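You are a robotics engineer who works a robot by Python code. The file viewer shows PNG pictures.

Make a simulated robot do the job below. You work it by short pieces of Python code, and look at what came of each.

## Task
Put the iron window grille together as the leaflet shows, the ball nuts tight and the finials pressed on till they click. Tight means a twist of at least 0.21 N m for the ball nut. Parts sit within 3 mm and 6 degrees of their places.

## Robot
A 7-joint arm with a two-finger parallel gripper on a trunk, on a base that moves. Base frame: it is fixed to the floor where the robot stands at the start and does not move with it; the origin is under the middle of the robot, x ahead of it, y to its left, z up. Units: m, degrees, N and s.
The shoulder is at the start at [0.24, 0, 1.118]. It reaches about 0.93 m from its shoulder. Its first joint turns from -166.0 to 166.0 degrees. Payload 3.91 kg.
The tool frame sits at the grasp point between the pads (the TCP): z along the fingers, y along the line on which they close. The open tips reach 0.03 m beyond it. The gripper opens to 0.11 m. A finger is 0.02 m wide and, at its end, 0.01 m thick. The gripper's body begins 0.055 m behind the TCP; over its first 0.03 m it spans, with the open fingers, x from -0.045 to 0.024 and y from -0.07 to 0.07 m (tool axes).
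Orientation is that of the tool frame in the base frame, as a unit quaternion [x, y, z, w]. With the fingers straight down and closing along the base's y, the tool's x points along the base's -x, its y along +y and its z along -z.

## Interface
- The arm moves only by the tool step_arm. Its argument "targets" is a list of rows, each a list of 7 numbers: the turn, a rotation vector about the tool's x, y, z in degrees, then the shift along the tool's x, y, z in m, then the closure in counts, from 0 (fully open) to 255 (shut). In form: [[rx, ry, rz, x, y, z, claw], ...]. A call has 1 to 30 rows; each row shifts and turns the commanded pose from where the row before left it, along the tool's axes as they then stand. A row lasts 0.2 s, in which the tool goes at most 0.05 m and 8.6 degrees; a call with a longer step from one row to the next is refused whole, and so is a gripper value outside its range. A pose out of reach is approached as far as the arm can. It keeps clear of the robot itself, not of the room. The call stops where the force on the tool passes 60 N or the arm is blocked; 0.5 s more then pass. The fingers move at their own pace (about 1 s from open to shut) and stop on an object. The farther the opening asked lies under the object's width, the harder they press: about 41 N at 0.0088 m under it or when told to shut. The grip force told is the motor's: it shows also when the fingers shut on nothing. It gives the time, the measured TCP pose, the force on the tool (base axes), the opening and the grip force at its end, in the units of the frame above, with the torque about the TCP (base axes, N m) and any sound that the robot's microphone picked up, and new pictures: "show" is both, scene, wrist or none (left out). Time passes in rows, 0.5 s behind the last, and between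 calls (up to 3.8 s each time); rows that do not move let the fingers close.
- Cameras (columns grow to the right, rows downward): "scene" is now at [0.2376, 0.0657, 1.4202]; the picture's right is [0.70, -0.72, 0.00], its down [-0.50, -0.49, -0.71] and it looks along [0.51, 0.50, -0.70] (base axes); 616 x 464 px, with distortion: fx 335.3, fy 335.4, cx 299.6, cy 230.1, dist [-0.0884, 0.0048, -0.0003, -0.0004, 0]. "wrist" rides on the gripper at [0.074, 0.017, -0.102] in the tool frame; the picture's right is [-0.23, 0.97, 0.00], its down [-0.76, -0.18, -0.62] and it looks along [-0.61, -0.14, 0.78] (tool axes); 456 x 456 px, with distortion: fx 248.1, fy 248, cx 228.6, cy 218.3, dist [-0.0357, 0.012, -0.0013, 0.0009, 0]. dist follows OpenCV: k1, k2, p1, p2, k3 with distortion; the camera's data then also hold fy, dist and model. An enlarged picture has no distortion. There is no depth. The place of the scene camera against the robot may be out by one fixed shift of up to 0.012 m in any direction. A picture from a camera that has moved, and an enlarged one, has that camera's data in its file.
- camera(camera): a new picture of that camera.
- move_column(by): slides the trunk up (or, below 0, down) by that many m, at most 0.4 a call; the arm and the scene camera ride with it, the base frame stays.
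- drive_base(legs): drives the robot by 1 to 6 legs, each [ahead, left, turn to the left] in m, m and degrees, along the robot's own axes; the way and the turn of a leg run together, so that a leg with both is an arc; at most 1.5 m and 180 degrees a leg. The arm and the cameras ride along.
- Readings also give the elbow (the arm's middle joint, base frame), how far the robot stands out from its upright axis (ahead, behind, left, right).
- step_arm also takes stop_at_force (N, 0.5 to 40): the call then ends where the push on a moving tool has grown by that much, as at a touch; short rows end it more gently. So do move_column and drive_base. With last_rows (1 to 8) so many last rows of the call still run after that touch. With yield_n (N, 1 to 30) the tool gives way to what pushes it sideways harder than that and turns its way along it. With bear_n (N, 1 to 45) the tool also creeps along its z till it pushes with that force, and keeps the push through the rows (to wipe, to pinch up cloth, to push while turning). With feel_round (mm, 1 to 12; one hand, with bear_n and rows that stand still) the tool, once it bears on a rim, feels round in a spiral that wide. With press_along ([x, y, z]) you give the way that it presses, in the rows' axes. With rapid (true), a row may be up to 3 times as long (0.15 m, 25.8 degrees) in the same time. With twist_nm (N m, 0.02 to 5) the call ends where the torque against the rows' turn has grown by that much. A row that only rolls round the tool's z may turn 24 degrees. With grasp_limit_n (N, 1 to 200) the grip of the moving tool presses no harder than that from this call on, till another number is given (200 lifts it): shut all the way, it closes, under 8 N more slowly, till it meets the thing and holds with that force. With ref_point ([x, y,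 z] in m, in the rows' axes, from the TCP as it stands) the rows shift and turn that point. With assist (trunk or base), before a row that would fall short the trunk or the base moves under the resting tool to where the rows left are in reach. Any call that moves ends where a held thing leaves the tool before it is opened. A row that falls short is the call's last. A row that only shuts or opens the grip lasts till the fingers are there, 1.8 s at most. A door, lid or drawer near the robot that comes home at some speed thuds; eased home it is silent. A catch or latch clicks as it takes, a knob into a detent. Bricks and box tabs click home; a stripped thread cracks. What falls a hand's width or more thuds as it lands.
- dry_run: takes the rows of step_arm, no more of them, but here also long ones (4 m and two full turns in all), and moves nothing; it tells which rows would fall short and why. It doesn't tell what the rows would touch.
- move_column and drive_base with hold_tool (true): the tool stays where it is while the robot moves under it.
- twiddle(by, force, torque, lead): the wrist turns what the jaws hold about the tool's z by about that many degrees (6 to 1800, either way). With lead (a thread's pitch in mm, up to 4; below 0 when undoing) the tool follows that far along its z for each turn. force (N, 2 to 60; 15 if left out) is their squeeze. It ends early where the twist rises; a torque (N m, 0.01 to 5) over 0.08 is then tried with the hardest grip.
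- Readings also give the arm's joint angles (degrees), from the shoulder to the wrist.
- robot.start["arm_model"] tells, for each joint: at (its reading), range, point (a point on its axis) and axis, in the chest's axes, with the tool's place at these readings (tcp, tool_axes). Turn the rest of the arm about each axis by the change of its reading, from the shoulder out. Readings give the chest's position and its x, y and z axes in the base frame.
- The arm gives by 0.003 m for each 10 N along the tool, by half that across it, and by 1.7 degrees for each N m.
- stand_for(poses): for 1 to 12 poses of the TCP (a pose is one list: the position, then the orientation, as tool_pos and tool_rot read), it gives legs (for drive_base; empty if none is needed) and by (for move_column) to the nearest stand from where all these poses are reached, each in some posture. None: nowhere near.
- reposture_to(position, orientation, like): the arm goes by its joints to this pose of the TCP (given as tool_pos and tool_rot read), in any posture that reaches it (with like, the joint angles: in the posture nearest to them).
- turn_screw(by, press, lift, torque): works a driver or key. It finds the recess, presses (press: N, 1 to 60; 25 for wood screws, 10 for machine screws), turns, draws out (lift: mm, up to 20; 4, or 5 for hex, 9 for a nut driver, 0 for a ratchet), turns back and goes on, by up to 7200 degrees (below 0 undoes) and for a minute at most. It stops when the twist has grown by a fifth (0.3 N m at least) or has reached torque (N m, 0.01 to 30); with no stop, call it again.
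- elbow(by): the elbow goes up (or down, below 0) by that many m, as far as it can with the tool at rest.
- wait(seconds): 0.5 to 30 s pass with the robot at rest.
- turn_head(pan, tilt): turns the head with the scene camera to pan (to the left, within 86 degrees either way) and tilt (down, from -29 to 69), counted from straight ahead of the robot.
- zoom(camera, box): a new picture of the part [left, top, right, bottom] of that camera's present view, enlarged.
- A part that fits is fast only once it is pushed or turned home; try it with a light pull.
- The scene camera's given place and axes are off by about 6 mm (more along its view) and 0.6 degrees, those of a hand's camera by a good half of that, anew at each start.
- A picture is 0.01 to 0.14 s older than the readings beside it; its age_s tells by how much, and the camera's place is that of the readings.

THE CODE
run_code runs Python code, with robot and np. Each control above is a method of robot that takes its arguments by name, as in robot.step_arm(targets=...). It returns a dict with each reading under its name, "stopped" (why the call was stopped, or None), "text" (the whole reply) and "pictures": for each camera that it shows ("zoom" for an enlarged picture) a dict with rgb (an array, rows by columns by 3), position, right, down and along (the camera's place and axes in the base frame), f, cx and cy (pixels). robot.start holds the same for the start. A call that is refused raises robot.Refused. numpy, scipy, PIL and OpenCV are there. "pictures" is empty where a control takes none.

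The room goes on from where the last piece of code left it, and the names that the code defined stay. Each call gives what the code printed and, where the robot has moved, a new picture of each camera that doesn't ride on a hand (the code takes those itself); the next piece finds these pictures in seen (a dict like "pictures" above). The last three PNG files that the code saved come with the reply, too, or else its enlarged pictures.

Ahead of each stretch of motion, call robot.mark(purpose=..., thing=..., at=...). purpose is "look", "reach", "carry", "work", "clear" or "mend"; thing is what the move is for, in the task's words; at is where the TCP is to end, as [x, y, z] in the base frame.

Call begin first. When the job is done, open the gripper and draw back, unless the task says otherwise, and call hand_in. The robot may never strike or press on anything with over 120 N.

Request:
begin()

```text
The code runs in /workdir/runs/start0.
t: 0.0
tool_pos: [0.3205, 0.4083, 1.2152]
tool_rot: [0.0, 1.0, 0.0, 0.0]
ft_force: [-0.1, 0.2, 0.3]
moment: [-0.01, 0.02, 0.0]
opening: 0.1099
finger_force: 0.1
joint angles: [-21.8, 113.6, -61.9, 100.5, -59.7, 110.5, -46.1]
elbow: [0.5286, 0.1505, 1.2795]
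trunk travel left (down, up): [-0.633, 0.049]
robot x, y, heading: [0.0026, 0.0014, 0.0]
stands out: [0.601, 0.34, 0.479, 0.34]
chest position: [0.1406, 0.0002, 1.1185]
chest axes: [[1.0, 0.0, 0.0], [0.0, 1.0, 0.0], [0.0, 0.0, 1.0]]
head pan, tilt: [44.2, 44.6]
at 0 s; pictures: scene
```

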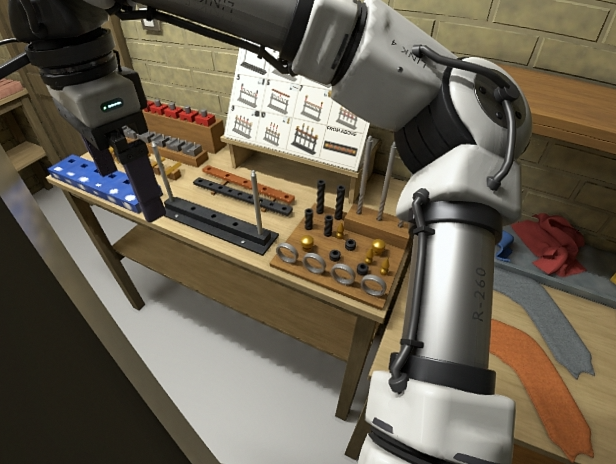

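```python
from PIL import Image
import cv2, json
print(robot.start.keys())
print({k:v for k,v in robot.start.items() if k not in ('pictures','text')})
def save(p,name):
    Image.fromarray(p['rgb']).save(name)
def info(p):
    return {k:(np.round(v,4).tolist() if not isinstance(v,(str,dict)) else v) for k,v in p.items() if k!='rgb'}
r=robot.zoom(camera='scene',box=[215,40,385,180])
z1=r['pictures']['zoom'];save(z1,'z1.png');print(info(z1),z1['rgb'].shape)
r=robot.zoom(camera='scene',box=[260,170,420,310])
z2=r['pictures']['zoom'];save(z2,'z2.png')
r=robot.camera(camera='wrist')
w=r['pictures']['wrist'];save(w,'w.png');print(info(w))
```

```text
dict_keys(['stopped', 'text', 't', 'tool_pos', 'tool_rot', 'ft_force', 'moment', 'opening', 'finger_force', 'joint angles', 'elbow', 'trunk travel left (down, up)', 'robot x, y, heading', 'stands out', 'chest position', 'chest axes', 'head pan, tilt', 'pictures', 'arm_model'])
{'stopped': None, 't': 0.0, 'tool_pos': [0.3205, 0.4083, 1.2152], 'tool_rot': [0.0, 1.0, 0.0, 0.0], 'ft_force': [-0.1, 0.2, 0.3], 'moment': [-0.01, 0.02, 0.0], 'opening': 0.1099, 'finger_force': 0.1, 'joint angles': [-21.8, 113.6, -61.9, 100.5, -59.7, 110.5, -46.1], 'elbow': [0.5286, 0.1505, 1.2795], 'trunk travel left (down, up)': [-0.633, 0.049], 'robot x, y, heading': [0.0026, 0.0014, 0.0], 'stands out': [0.601, 0.34, 0.479, 0.34], 'chest position': [0.1406, 0.0002, 1.1185], 'chest axes': [[1.0, 0.0, 0.0], [0.0, 1.0, 0.0], [0.0, 0.0, 1.0]], 'head pan, tilt': [44.2, 44.6], 'arm_model': {'at': [-21.83, 113.61, -61.91, 100.49, -59.71, 110.55, -46.1], 'range': [[-164.0, 164.0], [-66.0, 124.0], [-147.0, 147.0], [2.0, 147.0], [-164.0, 164.0], [-115.0, 115.0], [-172.0, 172.0]], 'point': [[0.1, 0.0, 0.1], [0.1, 0.0, 0.0], [0.1919, 0.0368, 0.0433], [0.3885, 0.1491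, 0.1594], [0.3399, 0.2434, 0.2165], [0.1809, 0.4084, 0.3026], [0.1809, 0.4085, 0.2326]], 'axis': [[0.0, 0.0, -1.0], [0.3718, -0.9283, 0.0], [0.8506, 0.3407, 0.4005], [-0.1529, -0.5685, 0.8083], [-0.6495, 0.6743, 0.3514], [-0.7202, -0.6937, -0.0001], [-0.0003, 0.0004, -1.0]], 'slides': [False, False, False, False, False, False, False], 'tcp': [0.1809, 0.4085, 0.0976], 'tool_axes': [[-1.0, -0.0004, 0.0003], [-0.0004, 1.0, 0.0004], [-0.0003, 0.0004, -1.0]]}}
{'position': [0.2376, 0.0657, 1.4202], 'right': [0.6973, -0.7168, 0.0], 'down': [-0.5036, -0.4899, -0.7116], 'along': [0.5101, 0.4962, -0.7026], 'f': 1055.1, 'cx': 306.4, 'cy': 619.8, 'age_s': 0.036} (462, 616, 3)
{'position': [0.2477, 0.4259, 1.3172], 'right': [0.2266, 0.9739, 0.0005], 'down': [0.7626, -0.1777, 0.6221], 'along': [0.606, -0.1405, -0.783], 'f': 248.1, 'cx': 228.6, 'cy': 218.3, 'fy': 248.0, 'dist': [-0.0357, 0.012, -0.0013, 0.0009, 0.0], 'model': 'radial', 'age_s': 0.037}
at 0 s; pictures: z1.png, z2.png, w.png
```

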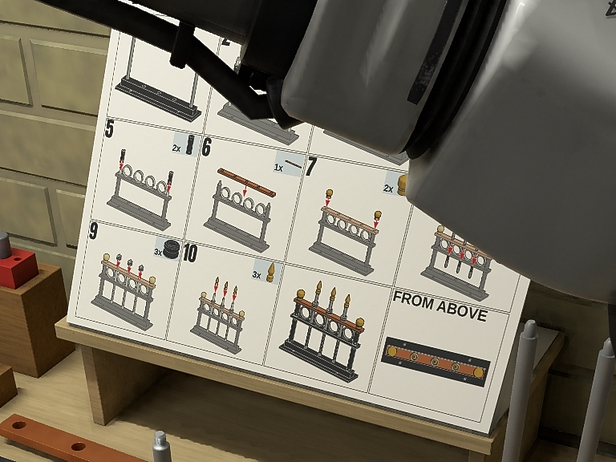

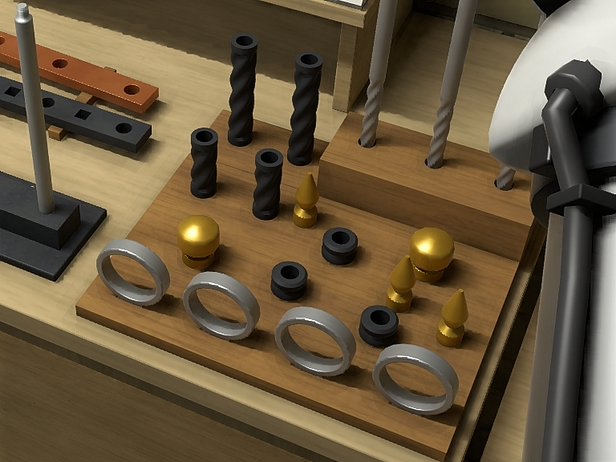

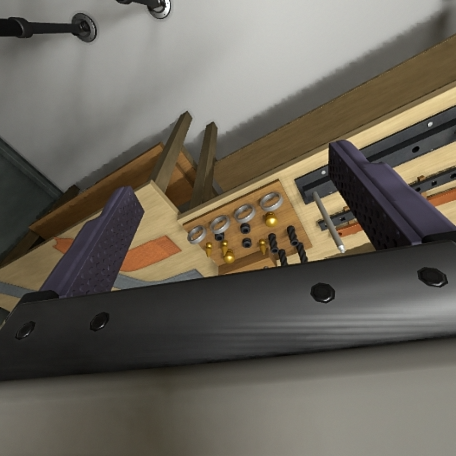

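```python
r=robot.zoom(camera='scene',box=[150,150,300,265])
z3=r['pictures']['zoom'];save(z3,'z1.png');print(info(z3),z3['rgb'].shape)
r=robot.zoom(camera='scene',box=[225,70,325,145])
z4=r['pictures']['zoom'];save(z4,'z2.png')
r=robot.zoom(camera='scene',box=[275,95,375,170])
z5=r['pictures']['zoom'];save(z5,'z3.png')
print(info(robot.start['pictures']['scene']))
```

```text
{'position': [0.2376, 0.0657, 1.4202], 'right': [0.6973, -0.7168, 0.0], 'down': [-0.5036, -0.4899, -0.7116], 'along': [0.5101, 0.4962, -0.7026], 'f': 1318.2, 'cx': 608.0, 'cy': 322.2, 'age_s': 0.036} (462, 616, 3)
{'position': [0.2376, 0.0657, 1.4202], 'right': [0.6973, -0.7168, 0.0], 'down': [-0.5036, -0.4899, -0.7116], 'along': [0.5101, 0.4962, -0.7026], 'f': 335.3, 'cx': 299.6, 'cy': 230.1, 'fy': 335.4, 'dist': [-0.0884, 0.0048, -0.0003, -0.0004, 0.0], 'model': 'radial', 'age_s': 0.036}
at 0 s; pictures: z1.png, z2.png, z3.png
```

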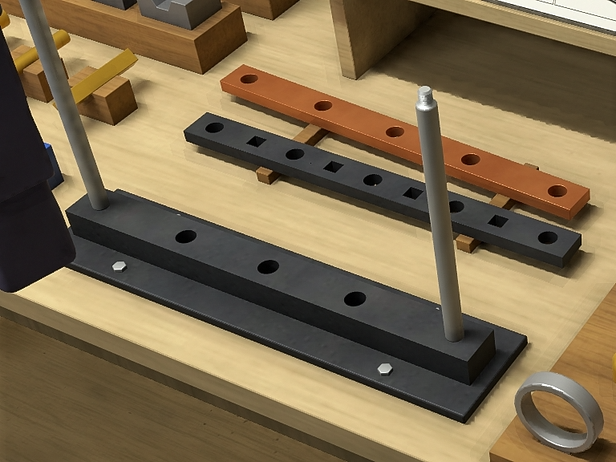

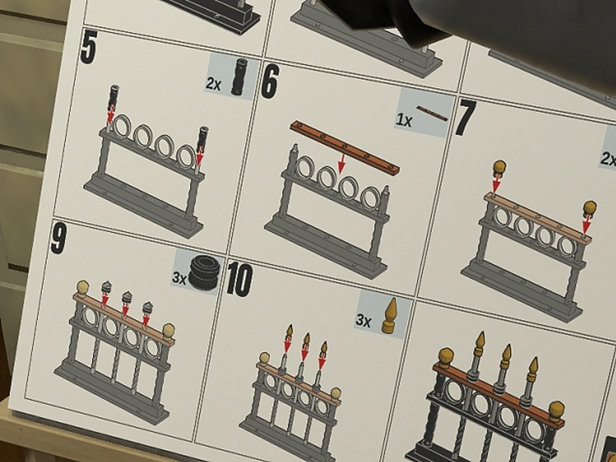

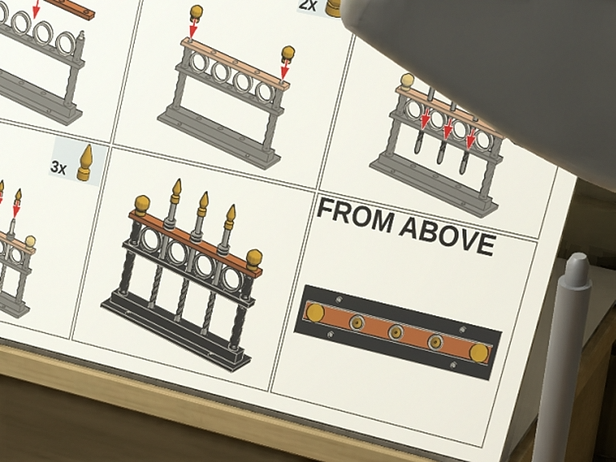

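```python
from scipy.spatial.transform import Rotation as Rot
def ray(p,u,v):
    f=p['f'];fy=p.get('fy',f)
    if 'dist' in p and p['dist'] is not None:
        K=np.array([[f,0,p['cx']],[0,fy,p['cy']],[0,0,1.]])
        xy=cv2.undistortPointsIter(np.array([[[u,v]]],float),K,np.array(p['dist'],float),None,None,(3,50,1e-9))[0,0]
    else: xy=np.array([(u-p['cx'])/f,(v-p['cy'])/fy])
    d=np.array(p['along'])+xy[0]*np.array(p['right'])+xy[1]*np.array(p['down'])
    return np.array(p['position'],float),d/np.linalg.norm(d)
def onz(p,u,v,z):
    o,d=ray(p,u,v);return o+d*(z-o[2])/d[2]
def proj(p,X):
    X=np.atleast_2d(np.array(X,float))-np.array(p['position'])
    c=np.stack([X@np.array(p['right']),X@np.array(p['down']),X@np.array(p['along'])],1)
    x=c[:,0]/c[:,2];y=c[:,1]/c[:,2]
    if 'dist' in p and p['dist'] is not None:
        k1,k2,p1,p2,k3=p['dist'];r2=x*x+y*y;s=1+k1*r2+k2*r2**2+k3*r2**3
        x,y=x*s+2*p1*x*y+p2*(r2+2*x*x),y*s+p1*(r2+2*y*y)+2*p2*x*y
    return np.stack([p['cx']+p['f']*x,p['cy']+p.get('fy',p['f'])*y],1).squeeze()
def tri(obs):
    A=np.zeros((3,3));b=np.zeros(3);rs=[ray(*o) for o in obs]
    for o,d in rs:
        M=np.eye(3)-np.outer(d,d);A+=M;b+=M@o
    X=np.linalg.solve(A,b)
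    return X,[round(float(np.linalg.norm(np.cross(X-o,d))),4) for o,d in rs]
r=robot.zoom(camera='wrist',box=[170,165,320,315])
wz=r['pictures']['zoom'];save(wz,'z1.png');print(info(wz),wz['rgb'].shape)
r=robot.zoom(camera='wrist',box=[290,100,456,266])
wz2=r['pictures']['zoom'];save(wz2,'z2.png');print(info(wz2),wz2['rgb'].shape)
```

```text
{'position': [0.2477, 0.4259, 1.3172], 'right': [0.2266, 0.9739, 0.0005], 'down': [0.7626, -0.1777, 0.6221], 'along': [0.606, -0.1405, -0.783], 'f': 747.6, 'cx': 178.0, 'cy': 161.3, 'age_s': 0.037} (456, 456, 3)
{'position': [0.2477, 0.4259, 1.3172], 'right': [0.2266, 0.9739, 0.0005], 'down': [0.7626, -0.1777, 0.6221], 'along': [0.606, -0.1405, -0.783], 'f': 662.6, 'cx': -164.3, 'cy': 323.4, 'age_s': 0.037} (456, 456, 3)
at 0 s; pictures: z1.png, z2.png
```

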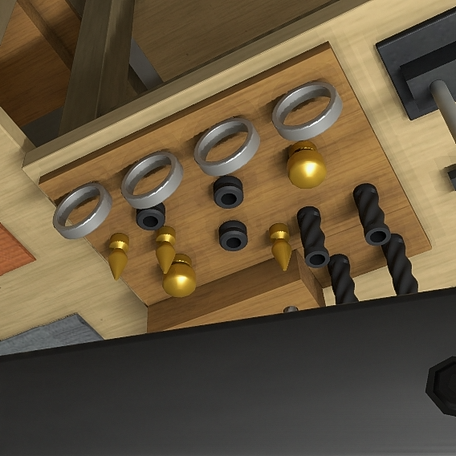

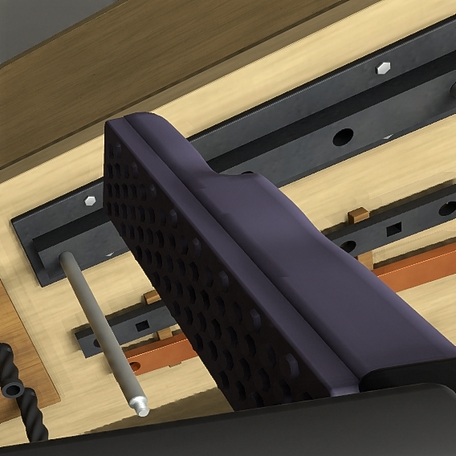

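```python
P={}
for n,a,b in [('short1',(204,134),(377,236)),('short2',(268,156),(317,259)),('col1',(289,272),(228,195)),('col2',(340,238),(233,239)),('col3',(379,317),(150,219)),('ball1',(198,233),(306,168)),('ball2',(432,246),(179,281)),('traycorner',(77,305),(329,42)),('traycorner2',(447,456),(40,177)),('fin1',(309,173),(286,271)),('fin2',(408,256),(165,274)),('fin3',(461,290),(117,280))]:
    X,e=tri([(z2,*a),(wz,*b)]);P[n]=X;print(n,X.round(4),e)
for n,a,b in [('postRtop',(425,91),(142,411)),('postRbase',(453,335),(68,259)),('screwR',(385,369),(90,201)),('screwL',(119,266),(384,68)),('hole1',(186,236),(343,137)),('railhole5',(547,238),(99,341)),('sq4',(498,221),(142,325)),('sq1',(256,142),(394,229))]:
    X,e=tri([(z3,*a),(wz2,*b)]);P[n]=X;print(n,X.round(4),e)
d=P['screwL']-P['screwR'];print(np.degrees(np.arctan2(d[1],d[0])),np.linalg.norm(d))
```

```text
short1 [0.7062 0.488  0.8694] [0.002, 0.002]
short2 [0.7215 0.4365 0.8697] [0.0022, 0.0022]
col1 [0.6727 0.3717 0.8268] [0.0006, 0.0006]
col2 [0.7256 0.3662 0.8269] [0.0009, 0.0009]
col3 [0.6833 0.2991 0.8284] [0.0007, 0.0007]
ball1 [0.6501 0.4409 0.8351] [0.0014, 0.0014]
ball2 [0.7581 0.3081 0.837 ] [0.001, 0.001]
traycorner [0.557  0.4752 0.8019] [0.0003, 0.0003]
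traycorner2 [0.6393 0.2079 0.7995] [0.0012, 0.0012]
fin1 [0.7371 0.4082 0.8617] [0.0034, 0.0034]
fin2 [0.7172 0.3044 0.8628] [0.0023, 0.0023]
fin3 [0.7168 0.2608 0.8618] [0.0017, 0.0017]
postRtop [0.5938 0.5479 1.0145] [0.0031, 0.0031]
postRbase [0.5978 0.5514 0.8258] [0.005, 0.005]
screwR [0.5594 0.5771 0.8028] [0.004, 0.004]
screwL [0.497  0.7979 0.7951] [0.0053, 0.0053]
hole1 [0.5356 0.7635 0.8196] [0.0049, 0.0049]
railhole5 [0.7087 0.5816 0.8189] [0.0036, 0.0036]
sq4 [0.6997 0.6224 0.8161] [0.0039, 0.0039]
sq1 [0.6384 0.8293 0.8131] [0.0061, 0.0061]
105.79210830208183 0.2295685708373845
at 0 s; pictures: none, as the robot has not moved
```

```python
robot.mark(purpose='look',thing='the floor in front of the table',at=[0.3205,0.4083,1.2152])
r=robot.turn_head(pan=80,tilt=45)
print(r['text'])
s1=r['pictures']['scene'];print(info(s1))
```

```text
t: 1.4
tool_pos: [0.3205, 0.4083, 1.2152]
tool_rot: [0.0, 1.0, 0.0, 0.0]
ft_force: [-0.4, 0.8, -0.5]
moment: [-0.01, 0.01, 0.03]
opening: 0.1099
finger_force: 0.2
joint angles: [-21.8, 113.6, -61.9, 100.5, -59.7, 110.5, -46.1]
elbow: [0.5286, 0.1505, 1.2795]
trunk travel left (down, up): [-0.633, 0.049]
robot x, y, heading: [0.0026, 0.0014, 0.0]
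stands out: [0.601, 0.34, 0.479, 0.34]
chest position: [0.1406, 0.0002, 1.1185]
chest axes: [[1.0, 0.0, 0.0], [0.0, 1.0, 0.0], [0.0, 0.0, 1.0]]
head pan, tilt: [79.9, 45.0]
{'position': [0.1865, 0.0924, 1.4195], 'right': [0.9844, -0.1757, 0.0], 'down': [-0.1243, -0.6964, -0.7068], 'along': [0.1242, 0.6958, -0.7074], 'f': 335.3, 'cx': 299.6, 'cy': 230.1, 'fy': 335.4, 'dist': [-0.0884, 0.0048, -0.0003, -0.0004, 0.0], 'model': 'radial', 'age_s': 0.051}
at 1 s; pictures: scene
```

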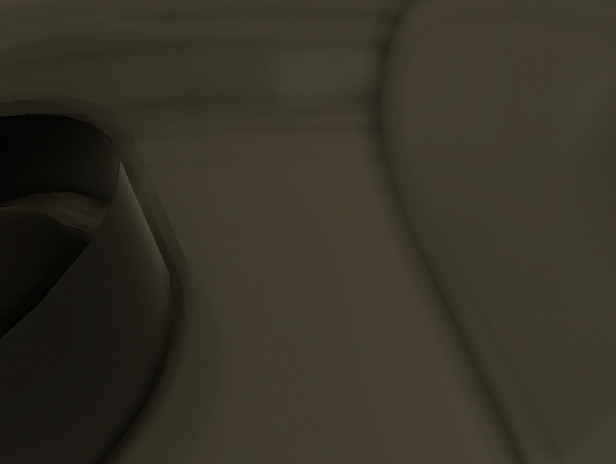

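```python
th=np.radians(16);n=np.array([np.cos(th),np.sin(th),0]);t=np.array([-np.sin(th),np.cos(th),0])
def ab(X): return np.array([X@n,X@t,X[2]])
def vert(p,u,v,B):
    o,d=ray(p,u,v);s=((B[:2]-o[:2])@d[:2])/(d[:2]@d[:2]);return o+s*d
for nme,uv in [('bar1',(368,144)),('bar2',(434,163)),('bar3',(503,185))]:
    B=onz(z2,*uv,0.832);P[nme]=B;print(nme,ab(B).round(3))
print('bar1 top',ab(vert(z1,530,322,P['bar1'])).round(3))
for nme,uv,uv2 in [('long1',(240,139),(244,41)),('long2',(300,158),(308,61)),('short1',(203,191),(204,134)),('short2',(266,212),(268,156))]:
    B=onz(z2,*uv,0.802);print(nme,ab(B).round(3),ab(vert(z2,*uv2,B)).round(3))
for nme,uv in [('pL',(98,205)),('h1',(186,236)),('h2',(268,267)),('h3',(354,299)),('pR',(453,335))]:
    print(nme,ab(onz(z3,*uv,0.816)).round(3))
for nme,uv in [('r1',(214,127)),('r5',(547,238)),('c1',(248,79)),('c5',(556,191))]:
    print(nme,ab(onz(z3,*uv,0.809)).round(3))
s0=robot.start['pictures']['scene']
for uv in [(48,176),(385,316),(229,170),(335,200)]: print(ab(onz(s0,*uv,0.79)).round(3))
```

```text
bar1 [0.901 0.17  0.832]
bar2 [0.904 0.116 0.832]
bar3 [0.905 0.06  0.832]
bar1 top [0.9   0.174 1.057]
long1 [0.888 0.277 0.802] [0.888 0.279 0.905]
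long2 [0.89  0.223 0.802] [0.89  0.225 0.904]
short1 [0.817 0.276 0.802] [0.816 0.277 0.864]
short2 [0.819 0.221 0.802] [0.818 0.223 0.862]
pL [0.718 0.666 0.816]
h1 [0.722 0.587 0.816]
h2 [0.723 0.516 0.816]
h3 [0.725 0.446 0.816]
pR [0.728 0.37  0.816]
r1 [0.838 0.662 0.809]
r5 [0.846 0.368 0.809]
c1 [0.901 0.681 0.809]
c5 [0.895 0.389 0.809]
[0.634 1.183 0.79 ]
[0.665 0.014 0.79 ]
[0.947 0.637 0.79 ]
[0.97  0.267 0.79 ]
at 1 s; pictures: none, as the robot has not moved
```

```python
robot.mark(purpose='reach',thing='the grille parts on the table',at=[0.153,0.83,1.215])
r=robot.turn_head(pan=5,tilt=45)
r=robot.drive_base(legs=[[0.022,0.345,17.5]])
print(r['text'])
s2=r['pictures']['scene'];print(info(s2))
```

```text
t: 6.6
tool_pos: [0.1497, 0.8277, 1.2157]
tool_rot: [-0.157, 0.988, -0.001, 0.0]
ft_force: [0.3, -0.1, 1.0]
moment: [0.03, 0.02, 0.0]
opening: 0.1099
finger_force: 0.1
joint angles: [-21.8, 113.6, -61.9, 100.5, -59.7, 110.6, -46.1]
elbow: [0.4239, 0.6461, 1.2783]
trunk travel left (down, up): [-0.633, 0.049]
robot x, y, heading: [-0.0295, 0.3412, 18.3]
stands out: [0.601, 0.34, 0.478, 0.34]
chest position: [0.1019, 0.3831, 1.1189]
chest axes: [[0.9514, 0.3079, 0.0002], [-0.3079, 0.9514, 0.0006], [0.0, -0.0007, 1.0]]
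head pan, tilt: [5.1, 45.0]
{'position': [0.2171, 0.4291, 1.4196], 'right': [0.3906, -0.9206, -0.0006], 'down': [-0.6511, -0.2758, -0.7071], 'along': [0.6508, 0.2766, -0.7071], 'f': 335.3, 'cx': 299.6, 'cy': 230.1, 'fy': 335.4, 'dist': [-0.0884, 0.0048, -0.0003, -0.0004, 0.0], 'model': 'radial', 'age_s': 0.026}
at 7 s; pictures: scene
```

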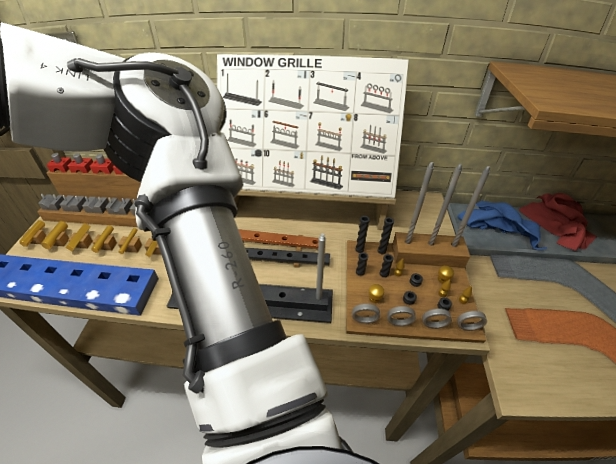

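```python
def zoom(cam,box,name=None):
    p=robot.zoom(camera=cam,box=[float(x) for x in box])['pictures']['zoom']
    if name: save(p,name)
    return p
l1=zoom('scene',[215,55,315,130],'z1.png')
l2=zoom('scene',[305,60,405,135],'z2.png')
l3=zoom('scene',[300,110,405,190],'z3.png')
```

```text
at 7 s; pictures: z1.png, z2.png, z3.png
```

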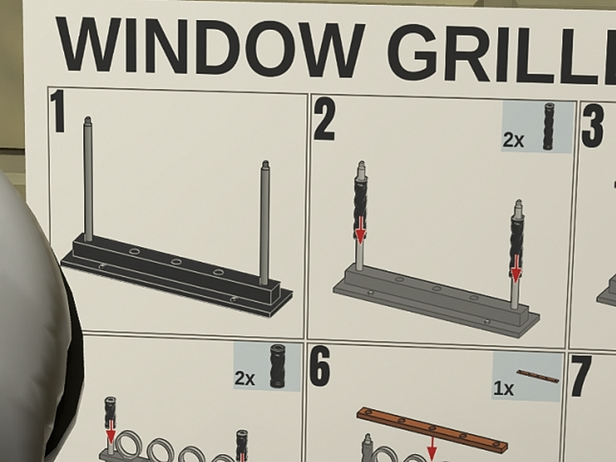

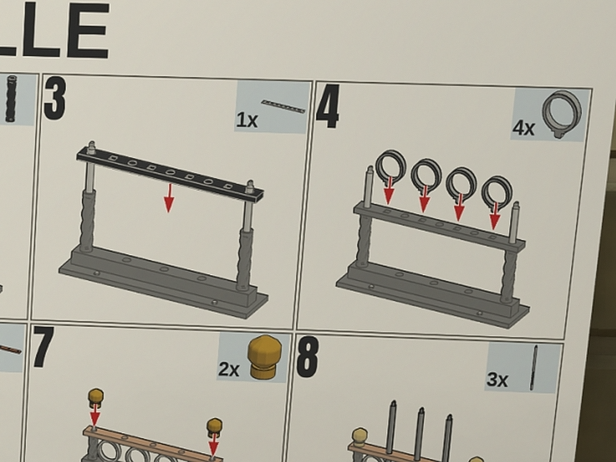

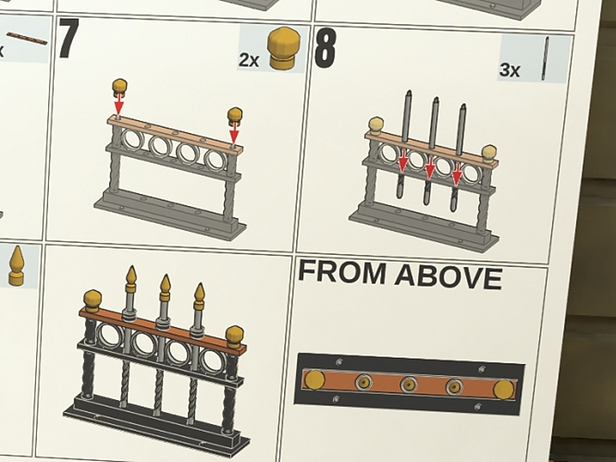

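```python
t1=zoom('scene',[335,210,500,340],'z1.png')
t2=zoom('scene',[380,155,510,260],'z2.png')
t3=zoom('scene',[230,225,360,330],'z3.png')
```

```text
at 7 s; pictures: z1.png, z2.png, z3.png
```

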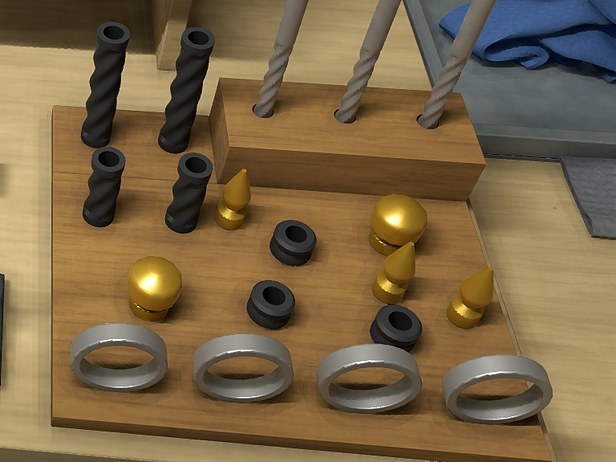

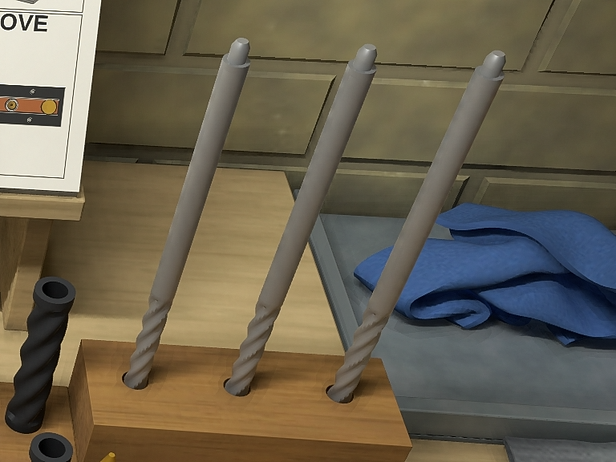

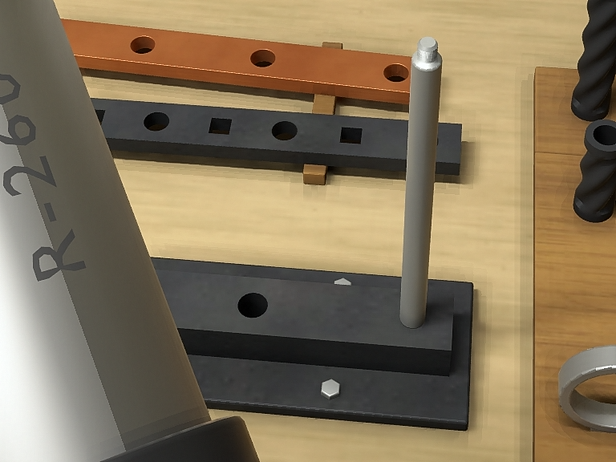

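```python
th=np.radians(18);n=np.array([np.cos(th),np.sin(th),0]);t=np.array([-np.sin(th),np.cos(th),0]);ez=np.array([0,0,1.])
RT=np.stack([n,t,ez],1)
def ab(X): return np.array(X)@RT
def W(A): return RT@np.array(A,float)
T={}
for nm,a,b,c in [('long1',(244,41),(113,32),None),('long2',(308,61),(197,38),None),('short1',(204,134),(108,159),(377,236)),('short2',(268,156),(195,164),(317,259)),('col1',(289,272),(271,296),(228,195)),('col2',(340,238),(294,235),(233,239)),('col3',(379,317),(397,321),(150,219)),('ball1',(198,235),(154,282),(306,168)),('ball2',(432,248),(398,217),(179,281)),('tc',(77,305),(52,416),(329,42)),('fin1',(309,173),(243,170),(286,271)),('fin2',(408,256),(410,243),(165,274)),('fin3',(461,290),(489,267),(117,280)),('ring1',(133,272),(119,357),(307,111)),('ring2',(222,306),(243,368),(227,146)),('ring3',(315,341),(369,379),(152,180)),('ring4',(415,379),(497,389),(82,211)),('bh1',(368,143),(263,110),None),('bh2',(434,161),(344,116),None),('bh3',(503,183),(427,121),None)]:
    obs=[(z2,*a),(t1,*b)]+([(wz,*c)] if c else [])
    X,e=tri(obs);T[nm]=ab(X);print(nm,T[nm].round(4),e)
for nm,a,b,c in [('postRtop',(425,91),(428,43),(142,411)),('screwR',(385,369),(331,387),(90,201)),('h3',(354,299),(252,305),None),('sq4',(498,221),(350,135),(142,325)),('sq3',(413,193),(220,126),None),('rh3',(374,180),(156,121),None),('c5',(556,191),(397,73),None),('c4',(469,160),(262,58),None),('c3',(394,132),(142,45),None)]:
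    obs=[(z3,*a),(t3,*b)]+([(wz2,*c)] if c else [])
    X,e=tri(obs);T[nm]=ab(X);print(nm,T[nm].round(4),e)
X,e=tri([(z1,531,322),(t2,241,41)]);print('bar1top',ab(X).round(4),e)
print(ab(r['chest position']), ab(r['tool_pos']))
```

```text
long1 [0.8914 0.2447 0.9112] [0.0015, 0.0015]
long2 [0.8904 0.1908 0.9109] [0.0017, 0.0017]
short1 [0.8209 0.2456 0.8701] [0.0015, 0.0011, 0.0026]
short2 [0.82   0.1918 0.8706] [0.0022, 0.0006, 0.0024]
col1 [0.7535 0.1452 0.8284] [0.0008, 0.0011, 0.0011]
col2 [0.8019 0.1237 0.8285] [0.0009, 0.0011, 0.0013]
col3 [0.7412 0.073  0.8298] [0.0008, 0.001, 0.0011]
ball1 [0.7529 0.2175 0.8358] [0.002, 0.0013, 0.0025]
ball2 [0.8153 0.0581 0.837 ] [0.0018, 0.0009, 0.0018]
tc [0.6743 0.2782 0.8057] [0.0005, 0.002, 0.002]
fin1 [0.825  0.1601 0.8632] [0.003, 0.0013, 0.004]
fin2 [0.7751 0.0678 0.8636] [0.002, 0.0008, 0.0026]
fin3 [0.7609 0.0263 0.8634] [0.0018, 0.0012, 0.0021]
ring1 [0.6979 0.2425 0.8387] [0.0025, 0.002, 0.0037]
ring2 [0.6969 0.1726 0.8383] [0.002, 0.0023, 0.0033]
ring3 [0.6943 0.1033 0.841 ] [0.0017, 0.0021, 0.003]
ring4 [0.6929 0.0338 0.8419] [0.0014, 0.002, 0.0023]
bh1 [0.8902 0.1346 0.8487] [0.0012, 0.0012]
bh2 [0.8878 0.0814 0.8518] [0.0001, 0.0001]
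bh3 [0.8861 0.0275 0.8531] [0.0005, 0.0005]
postRtop [0.7339 0.3373 1.0148] [0.0033, 0.0005, 0.003]
screwR [0.7067 0.3736 0.807 ] [0.0035, 0.002, 0.0049]
h3 [0.7332 0.4129 0.8268] [0.0012, 0.0012]
sq4 [0.8554 0.3749 0.8175] [0.0033, 0.0013, 0.0045]
sq3 [0.8551 0.4461 0.8148] [0.0011, 0.0011]
rh3 [0.8583 0.4823 0.8118] [0.001, 0.001]
c5 [0.8992 0.3517 0.8186] [0.0013, 0.0013]
c4 [0.907  0.4293 0.8153] [0.0016, 0.0016]
c3 [0.9131 0.4998 0.8137] [0.0013, 0.0013]
bar1top [0.8906 0.138  1.0666] [0.0014, 0.0014]
[0.21529707 0.33286092 1.1189    ] [0.39814653 0.74092963 1.2157    ]
at 7 s; pictures: none, as the robot has not moved
```

```python
from scipy.spatial.transform import Slerp
from scipy.optimize import least_squares
from scipy.interpolate import CubicSpline, PchipInterpolator
last=r
def pose(rd=None):
    rd=rd or last
    return ab(rd['tool_pos']), RT.T@Rot.from_quat(rd['tool_rot']).as_matrix()
R0=np.array([[-1,0,0],[0,1,0],[0,0,-1.]])
def Rz(d): return Rot.from_euler('z',d,degrees=True).as_matrix()
def Ry(d): return Rot.from_euler('y',d,degrees=True).as_matrix()
def Rx(d): return Rot.from_euler('x',d,degrees=True).as_matrix()
def ori(tilt=0,yaw=0): return Rz(yaw)@Ry(-tilt)@R0     # table frame
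def claw(w): return float(np.clip(255*(1-w/0.11),0,255))
def rows_from(p0,Ra,ps,Rs,cs):
    rows=[];p=np.array(p0,float);R=Ra
    for q,Q,c in zip(ps,Rs,cs):
        rv=Rot.from_matrix(R.T@Q).as_rotvec(degrees=True);d=R.T@(np.array(q)-p)
        rows.append([*map(float,rv),*map(float,d),float(c)]);p=np.array(q,float);R=Q
    return rows
def plan(p0,Ra,c0,wps,v=0.035,w=7.0,smooth=True):
    """wps: (p,R,claw); corners are rounded; returns poses per row"""
    Ps=[np.array(p0,float)]+[np.array(x[0],float) for x in wps];Rs=[Ra]+[x[1] for x in wps];Cs=[c0]+[x[2] for x in wps]
    L=[max(np.linalg.norm(Ps[i+1]-Ps[i])/v,np.degrees(Rot.from_matrix(Rs[i].T@Rs[i+1]).magnitude())/w,1e-3) for i in range(len(wps))]
    s=np.concatenate([[0],np.cumsum(L)]);sl=Slerp(s,Rot.from_matrix(np.array(Rs)))
    fp=PchipInterpolator(s,np.array(Ps)) if smooth and len(wps)>1 else (lambda x:np.stack([np.interp(x,s,np.array(Ps)[:,k]) for k in range(3)],-1))
    N=max(1,int(np.ceil(s[-1])))
    while True:
        u=np.linspace(0,1,N+1)[1:]
        if N>=4: u=0.6*u+0.4*(1-np.cos(np.pi*u))/2
        x=np.clip(u*s[-1],0,s[-1]);ps=fp(x);Q=sl(x).as_matrix();cs=np.interp(x,s,Cs)
        rows=np.array(rows_from(p0,Ra,ps,Q,cs))
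        if np.linalg.norm(rows[:,:3],axis=1).max()<8.4 and np.linalg.norm(rows[:,3:6],axis=1).max()<0.049: return ps,Q,cs
        N+=1
print(ori(45)[:,2],ori(45)[:,0],pose())
am=robot.start['arm_model']
def fk(q,chest=None):
    chest=chest or last
    R=np.eye(3);p=np.zeros(3);pts=[]
    for i in range(7):
        a=np.array(am['axis'][i]);a=a/np.linalg.norm(a);o=np.array(am['point'][i]);pts.append(R@o+p)
        Ri=Rot.from_rotvec(a*np.radians(q[i]-am['at'][i])).as_matrix()
        p=R@(o-Ri@o)+p;R=R@Ri
    C=RT.T@np.array(chest['chest axes']).T;c=ab(chest['chest position'])
    return C@(R@np.array(am['tcp'])+p)+c, C@R@np.array(am['tool_axes']).T, np.array([C@x+c for x in pts])
print(fk(last['joint angles']))
p0,Ra=pose()
G=np.array([0.891,0.245,0.895])-0.012*ori(45)[:,2]
ps,Q,cs=plan(p0,Ra,0,[([0.60,0.52,1.15],ori(12),50),([0.74,0.30,1.09],ori(35),150),(G-0.07*ori(45)[:,2],ori(45),165),(G,ori(45),165)])
rows=rows_from(p0,Ra,ps,Q,cs);print(len(rows))
d=robot.dry_run(targets=rows);print(d)
```

```text
[ 0.70710678  0.         -0.70710678] [-0.70710678  0.         -0.70710678] (array([0.39814653, 0.74092963, 1.2157    ]), array([[-9.99999432e-01, -1.01953960e-03, -3.11738315e-04],
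       [-1.01892206e-03,  9.99997531e-01, -1.97475106e-03],
       [ 3.13750882e-04, -1.97443230e-03, -9.99998002e-01]]))
(array([0.39692607, 0.74084876, 1.2167699 ]), array([[-9.99981774e-01,  1.01979743e-03,  2.81366973e-04],
       [ 1.01988057e-03,  9.99981974e-01,  3.80698912e-04],
       [-2.65276094e-04,  3.14871014e-04, -1.00000024e+00]]), array([[0.31527359, 0.3326775 , 1.21892   ],
       [0.31529522, 0.33274407, 1.11892   ],
       [0.40725337, 0.36936185, 1.16224316],
       [0.60403237, 0.48125377, 1.27841565],
       [0.55556758, 0.57558268, 1.33557384],
       [0.39680687, 0.74075281, 1.42176991],
       [0.39684767, 0.74085143, 1.3517699 ]]))
24
{'stopped': None, 'text': 'every row is in reach', 'every row is in reach': '', 'pictures': {}}
at 7 s; pictures: scene
```

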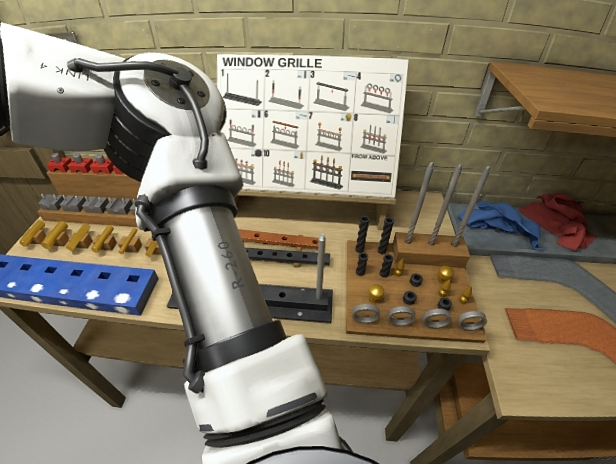

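```python
cmd={'p':pose()[0],'R':pose()[1],'c':0.}
LOG=[]
def brief(r):
    p,R=pose(r);e=(cmd['p']-p)*1000;er=Rot.from_matrix(cmd['R']@R.T).as_rotvec(degrees=True)
    print('t',r['t'],'p',p.round(4),'cmd-p mm',e.round(1),'deg',er.round(2),'F',ab(r['ft_force']).round(1),'M',ab(r['moment']).round(2),'open',r['opening'],'grip',r['finger_force'],'stop',r['stopped'])
    print('   q',r['joint angles'],'elbow',ab(r['elbow']).round(3),'chest z',r['chest position'][2])
    std=('t','tool_pos','tool_rot','ft_force','moment','opening','finger_force','joint angles','elbow','trunk travel','robot x','stands out','chest','head pan')
    ex=[l for l in r['text'].split('\n') if not any(l.startswith(s+':') or (len(s)>4 and l.startswith(s)) for s in std)]
    if ex: print('   ',ex)
def run(rows,quiet=False,**kw):
    global last
    for i in range(0,len(rows),30):
        last=robot.step_arm(targets=rows[i:i+30],**kw)
        if last['stopped']: break
    LOG.append(last)
    return last
def go(wps,v=0.035,w=7.0,base='cmd',extra=0,smooth=True,**kw):
    p0,Ra=(cmd['p'],cmd['R']) if base=='cmd' else pose()
    ps,Q,cs=plan(p0,Ra,cmd['c'],wps,v,w,smooth)
    rows=rows_from(p0,Ra,ps,Q,cs)+[[0,0,0,0,0,0,float(cs[-1])]]*extra
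    r=run(rows,**kw)
    cmd.update(p=ps[-1],R=Q[-1],c=float(cs[-1]))
    brief(r)
    if r['stopped']: cmd['p'],cmd['R']=pose()
    return r
PICS={}
def shot(name,cam='wrist',show=None):
    p=robot.camera(camera=cam)['pictures'][cam];p['cam']=cam;p['rd']=last;PICS[name]=p
    if show: save(p,show)
    return p
def zs(name,cam,box,show=None):
    p=zoom(cam,box,show);p['cam']=cam;p['rd']=last;PICS[name]=p;return p
robot.mark(purpose='reach',thing='long sleeve',at=W(G).tolist())
r=go([([0.56,0.58,1.15],ori(8),40)])
w1=shot('w1',show='w.png')
```

```text
t 8.4 p [0.5593 0.5824 1.1495] cmd-p mm [ 0.7 -2.4  0.5] deg [-0.27 -0.07  0.23] F [ 0.7  0.1 -0.7] M [-0.01  0.01  0.01] open 0.0929 grip 0.1 stop None
   q [19.5, 109.4, -59.4, 123.5, -63.9, 105.3, -68.5] elbow [0.637 0.248 1.254] chest z 1.1182
    ["joints allow a turn about the tool's z of: [240.0, -100.0]"]
at 8 s; pictures: scene, w.png
```

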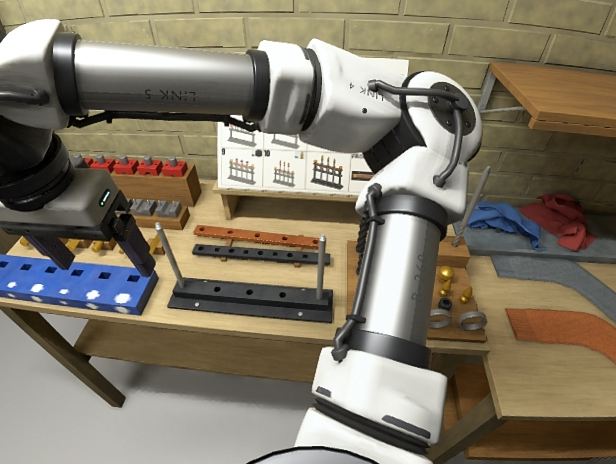

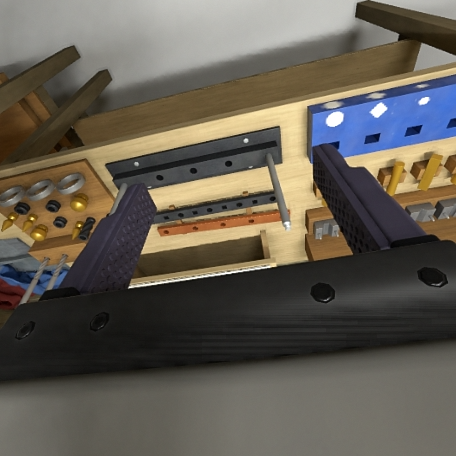

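```python
rr=robot.camera(camera='wrist');print(rr['text'])
print(info(w1));print(info(rr['pictures']['wrist']))
a=zs('w1a','wrist',[220,130,330,240],'z1.png')
a=zs('w1b','wrist',[120,130,230,240],'z2.png')
a=zs('s3a','scene',[140,210,270,320],'z3.png')
a=zs('s3b','scene',[230,220,350,330])
```

```text
taken
{'position': [0.2637, 0.716, 1.2406], 'right': [-0.0821, 0.996, 0.0364], 'down': [0.6927, 0.0307, 0.7206], 'along': [0.7166, 0.0844, -0.6924], 'f': 248.1, 'cx': 228.6, 'cy': 218.3, 'fy': 248.0, 'dist': [-0.0357, 0.012, -0.0013, 0.0009, 0.0], 'model': 'radial', 'age_s': 0.033, 'cam': 'wrist', 'rd': {'stopped': None, 'text': "t: 8.4\ntool_pos: [0.352, 0.7267, 1.1495]\ntool_rot: [-0.154, 0.986, 0.013, 0.068]\nft_force: [0.6, 0.3, -0.7]\nmoment: [-0.01, 0.01, 0.01]\nopening: 0.0929\nfinger_force: 0.1\njoint angles: [19.5, 109.4, -59.4, 123.5, -63.9, 105.3, -68.5]\nelbow: [0.529, 0.4328, 1.254]\njoints allow a turn about the tool's z of: [240.0, -100.0]\ntrunk travel left (down, up): [-0.633, 0.049]\nrobot x, y, heading: [-0.0296, 0.3415, 18.3]\nstands out: [0.64, 0.34, 0.34, 0.34]\nchest position: [0.1018, 0.3848, 1.1182]\nchest axes: [[0.9513, 0.3082, 0.0002], [-0.3082, 0.9513, -0.0001], [-0.0002, 0.0, 1.0]]\nhead pan, tilt: [5.1, 45.0]", 't': 8.4, 'tool_pos': [0.352, 0.7267, 1.1495], 'tool_rot': [-0.154, 0.986, 0.013, 0.068], 'ft_force': [0.6, 0.3, -0.7], 'moment': [-0.01, 0.01, 0.01], 'opening': 0.0929, 'finger_force': 0.1, 'joint angles': [19.5, 109.4, -59.4, 123.5, -63.9, 105.3, -68.5], 'elbow': [0.529, 0.4328, 1.254], "joints allow a turn about the tool's z of": [240.0, -100.0], 'trunk travel left (down, up)': [-0.633, 0.049], 'robot x, y, heading': [-0.0296, 0.3415, 18.3], 'stands out': [0.64, 0.34, 0.34, 0.34], 'chest position': [0.1018, 0.3848, 1.1182], 'chest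 axes': [[0.9513, 0.3082, 0.0002], [-0.3082, 0.9513, -0.0001], [-0.0002, 0.0, 1.0]], 'head pan, tilt': [5.1, 45.0], 'pictures': {}}}
{'position': [0.2637, 0.716, 1.2406], 'right': [-0.0821, 0.996, 0.0364], 'down': [0.6927, 0.0307, 0.7206], 'along': [0.7166, 0.0844, -0.6924], 'f': 248.1, 'cx': 228.6, 'cy': 218.3, 'fy': 248.0, 'dist': [-0.0357, 0.012, -0.0013, 0.0009, 0.0], 'model': 'radial', 'age_s': 0.033}
at 8 s; pictures: z1.png, z2.png, z3.png
```

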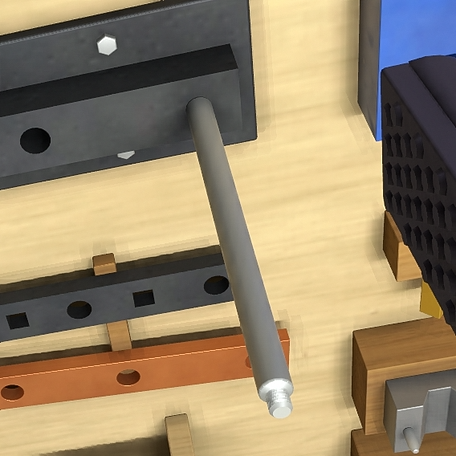

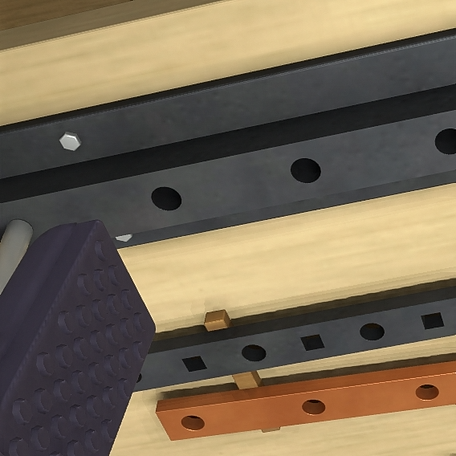

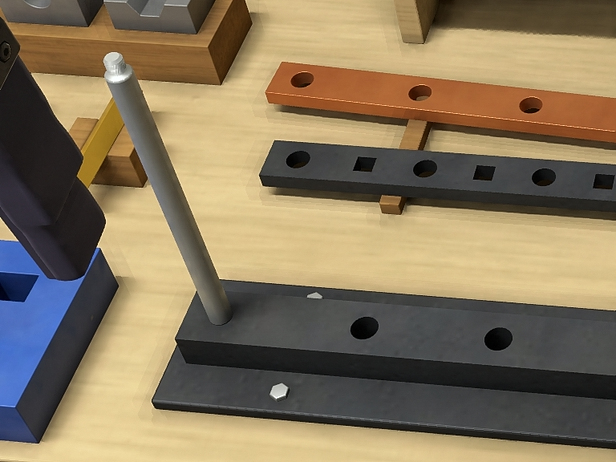

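```python
def info(p):
    return {k:(np.round(v,4).tolist() if not isinstance(v,(str,dict)) else v) for k,v in p.items() if k not in('rgb','rd')}
cmd['p'],cmd['R']=pose()
r=go([([0.69,0.37,1.10],ori(25),100)])
w2=shot('w2',show='w.png')
```

```text
t 10.4 p [0.6893 0.3677 1.1009] cmd-p mm [ 0.7  2.3 -0.9] deg [-0.02  0.15 -0.39] F [-0.5  0.1 -0.6] M [-0.    0.03  0.01] open 0.0666 grip 0.0 stop None
   q [64.1, 101.0, -61.5, 136.1, -85.9, 94.4, -106.2] elbow [0.495 0.035 1.205] chest z 1.1164
    ["joints allow a turn about the tool's z of: [280.0, -60.0]"]
at 10 s; pictures: scene, w.png
```

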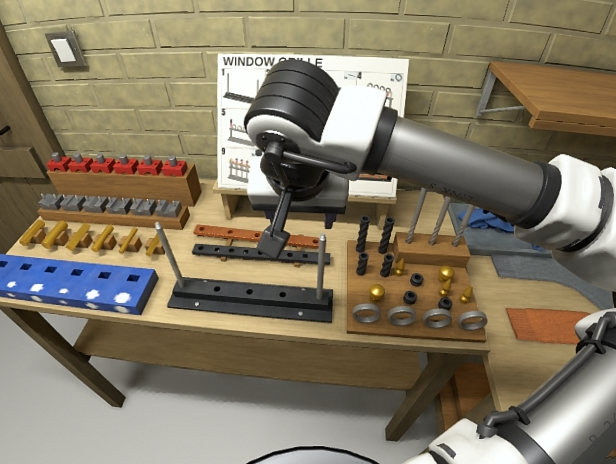

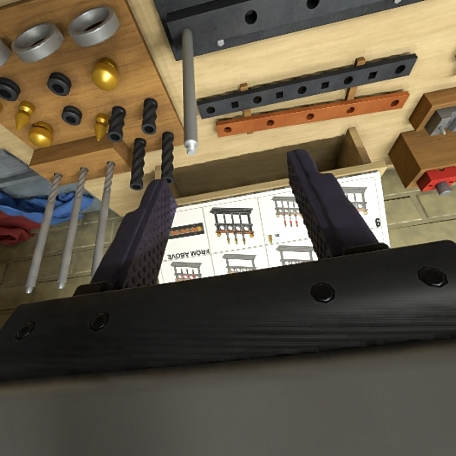

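```python
a=zs('w2a','wrist',[150,0,320,170],'z1.png')
a=zs('w2b','wrist',[290,0,430,140],'z2.png')
a=zs('w2c','wrist',[85,90,195,200],'z3.png')
a=zs('w2d','wrist',[0,0,160,160])
a=zs('w2e','wrist',[153,105,229,181])
a=zs('w2f','wrist',[0,150,150,300])
a=zs('s4a','scene',[335,210,500,340])
a=zs('s4b','scene',[150,215,340,335])
```

```text
at 10 s; pictures: z1.png, z2.png, z3.png
```

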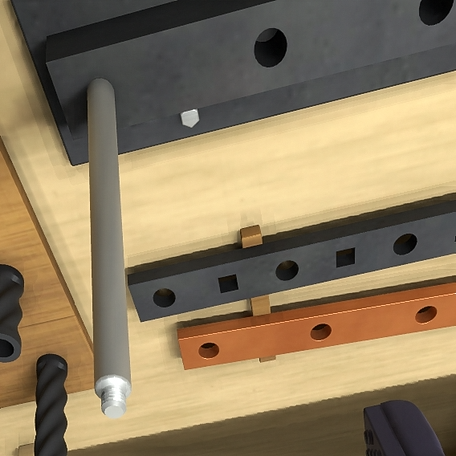

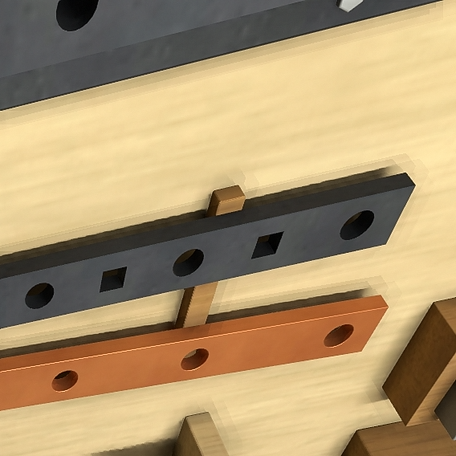

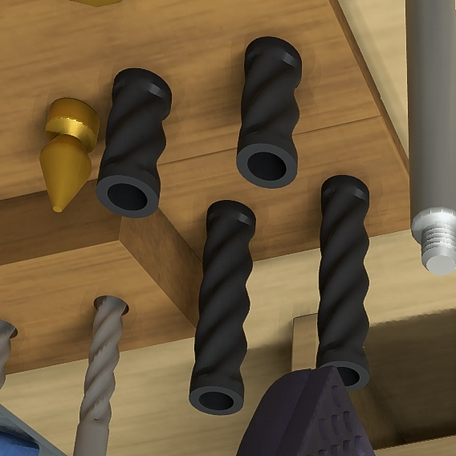

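```python
save(PICS['w2d'],'z1.png');save(PICS['w2e'],'z2.png');save(PICS['s3b'],'z3.png')
```

```text
at 10 s; pictures: z1.png, z2.png, z3.png
```

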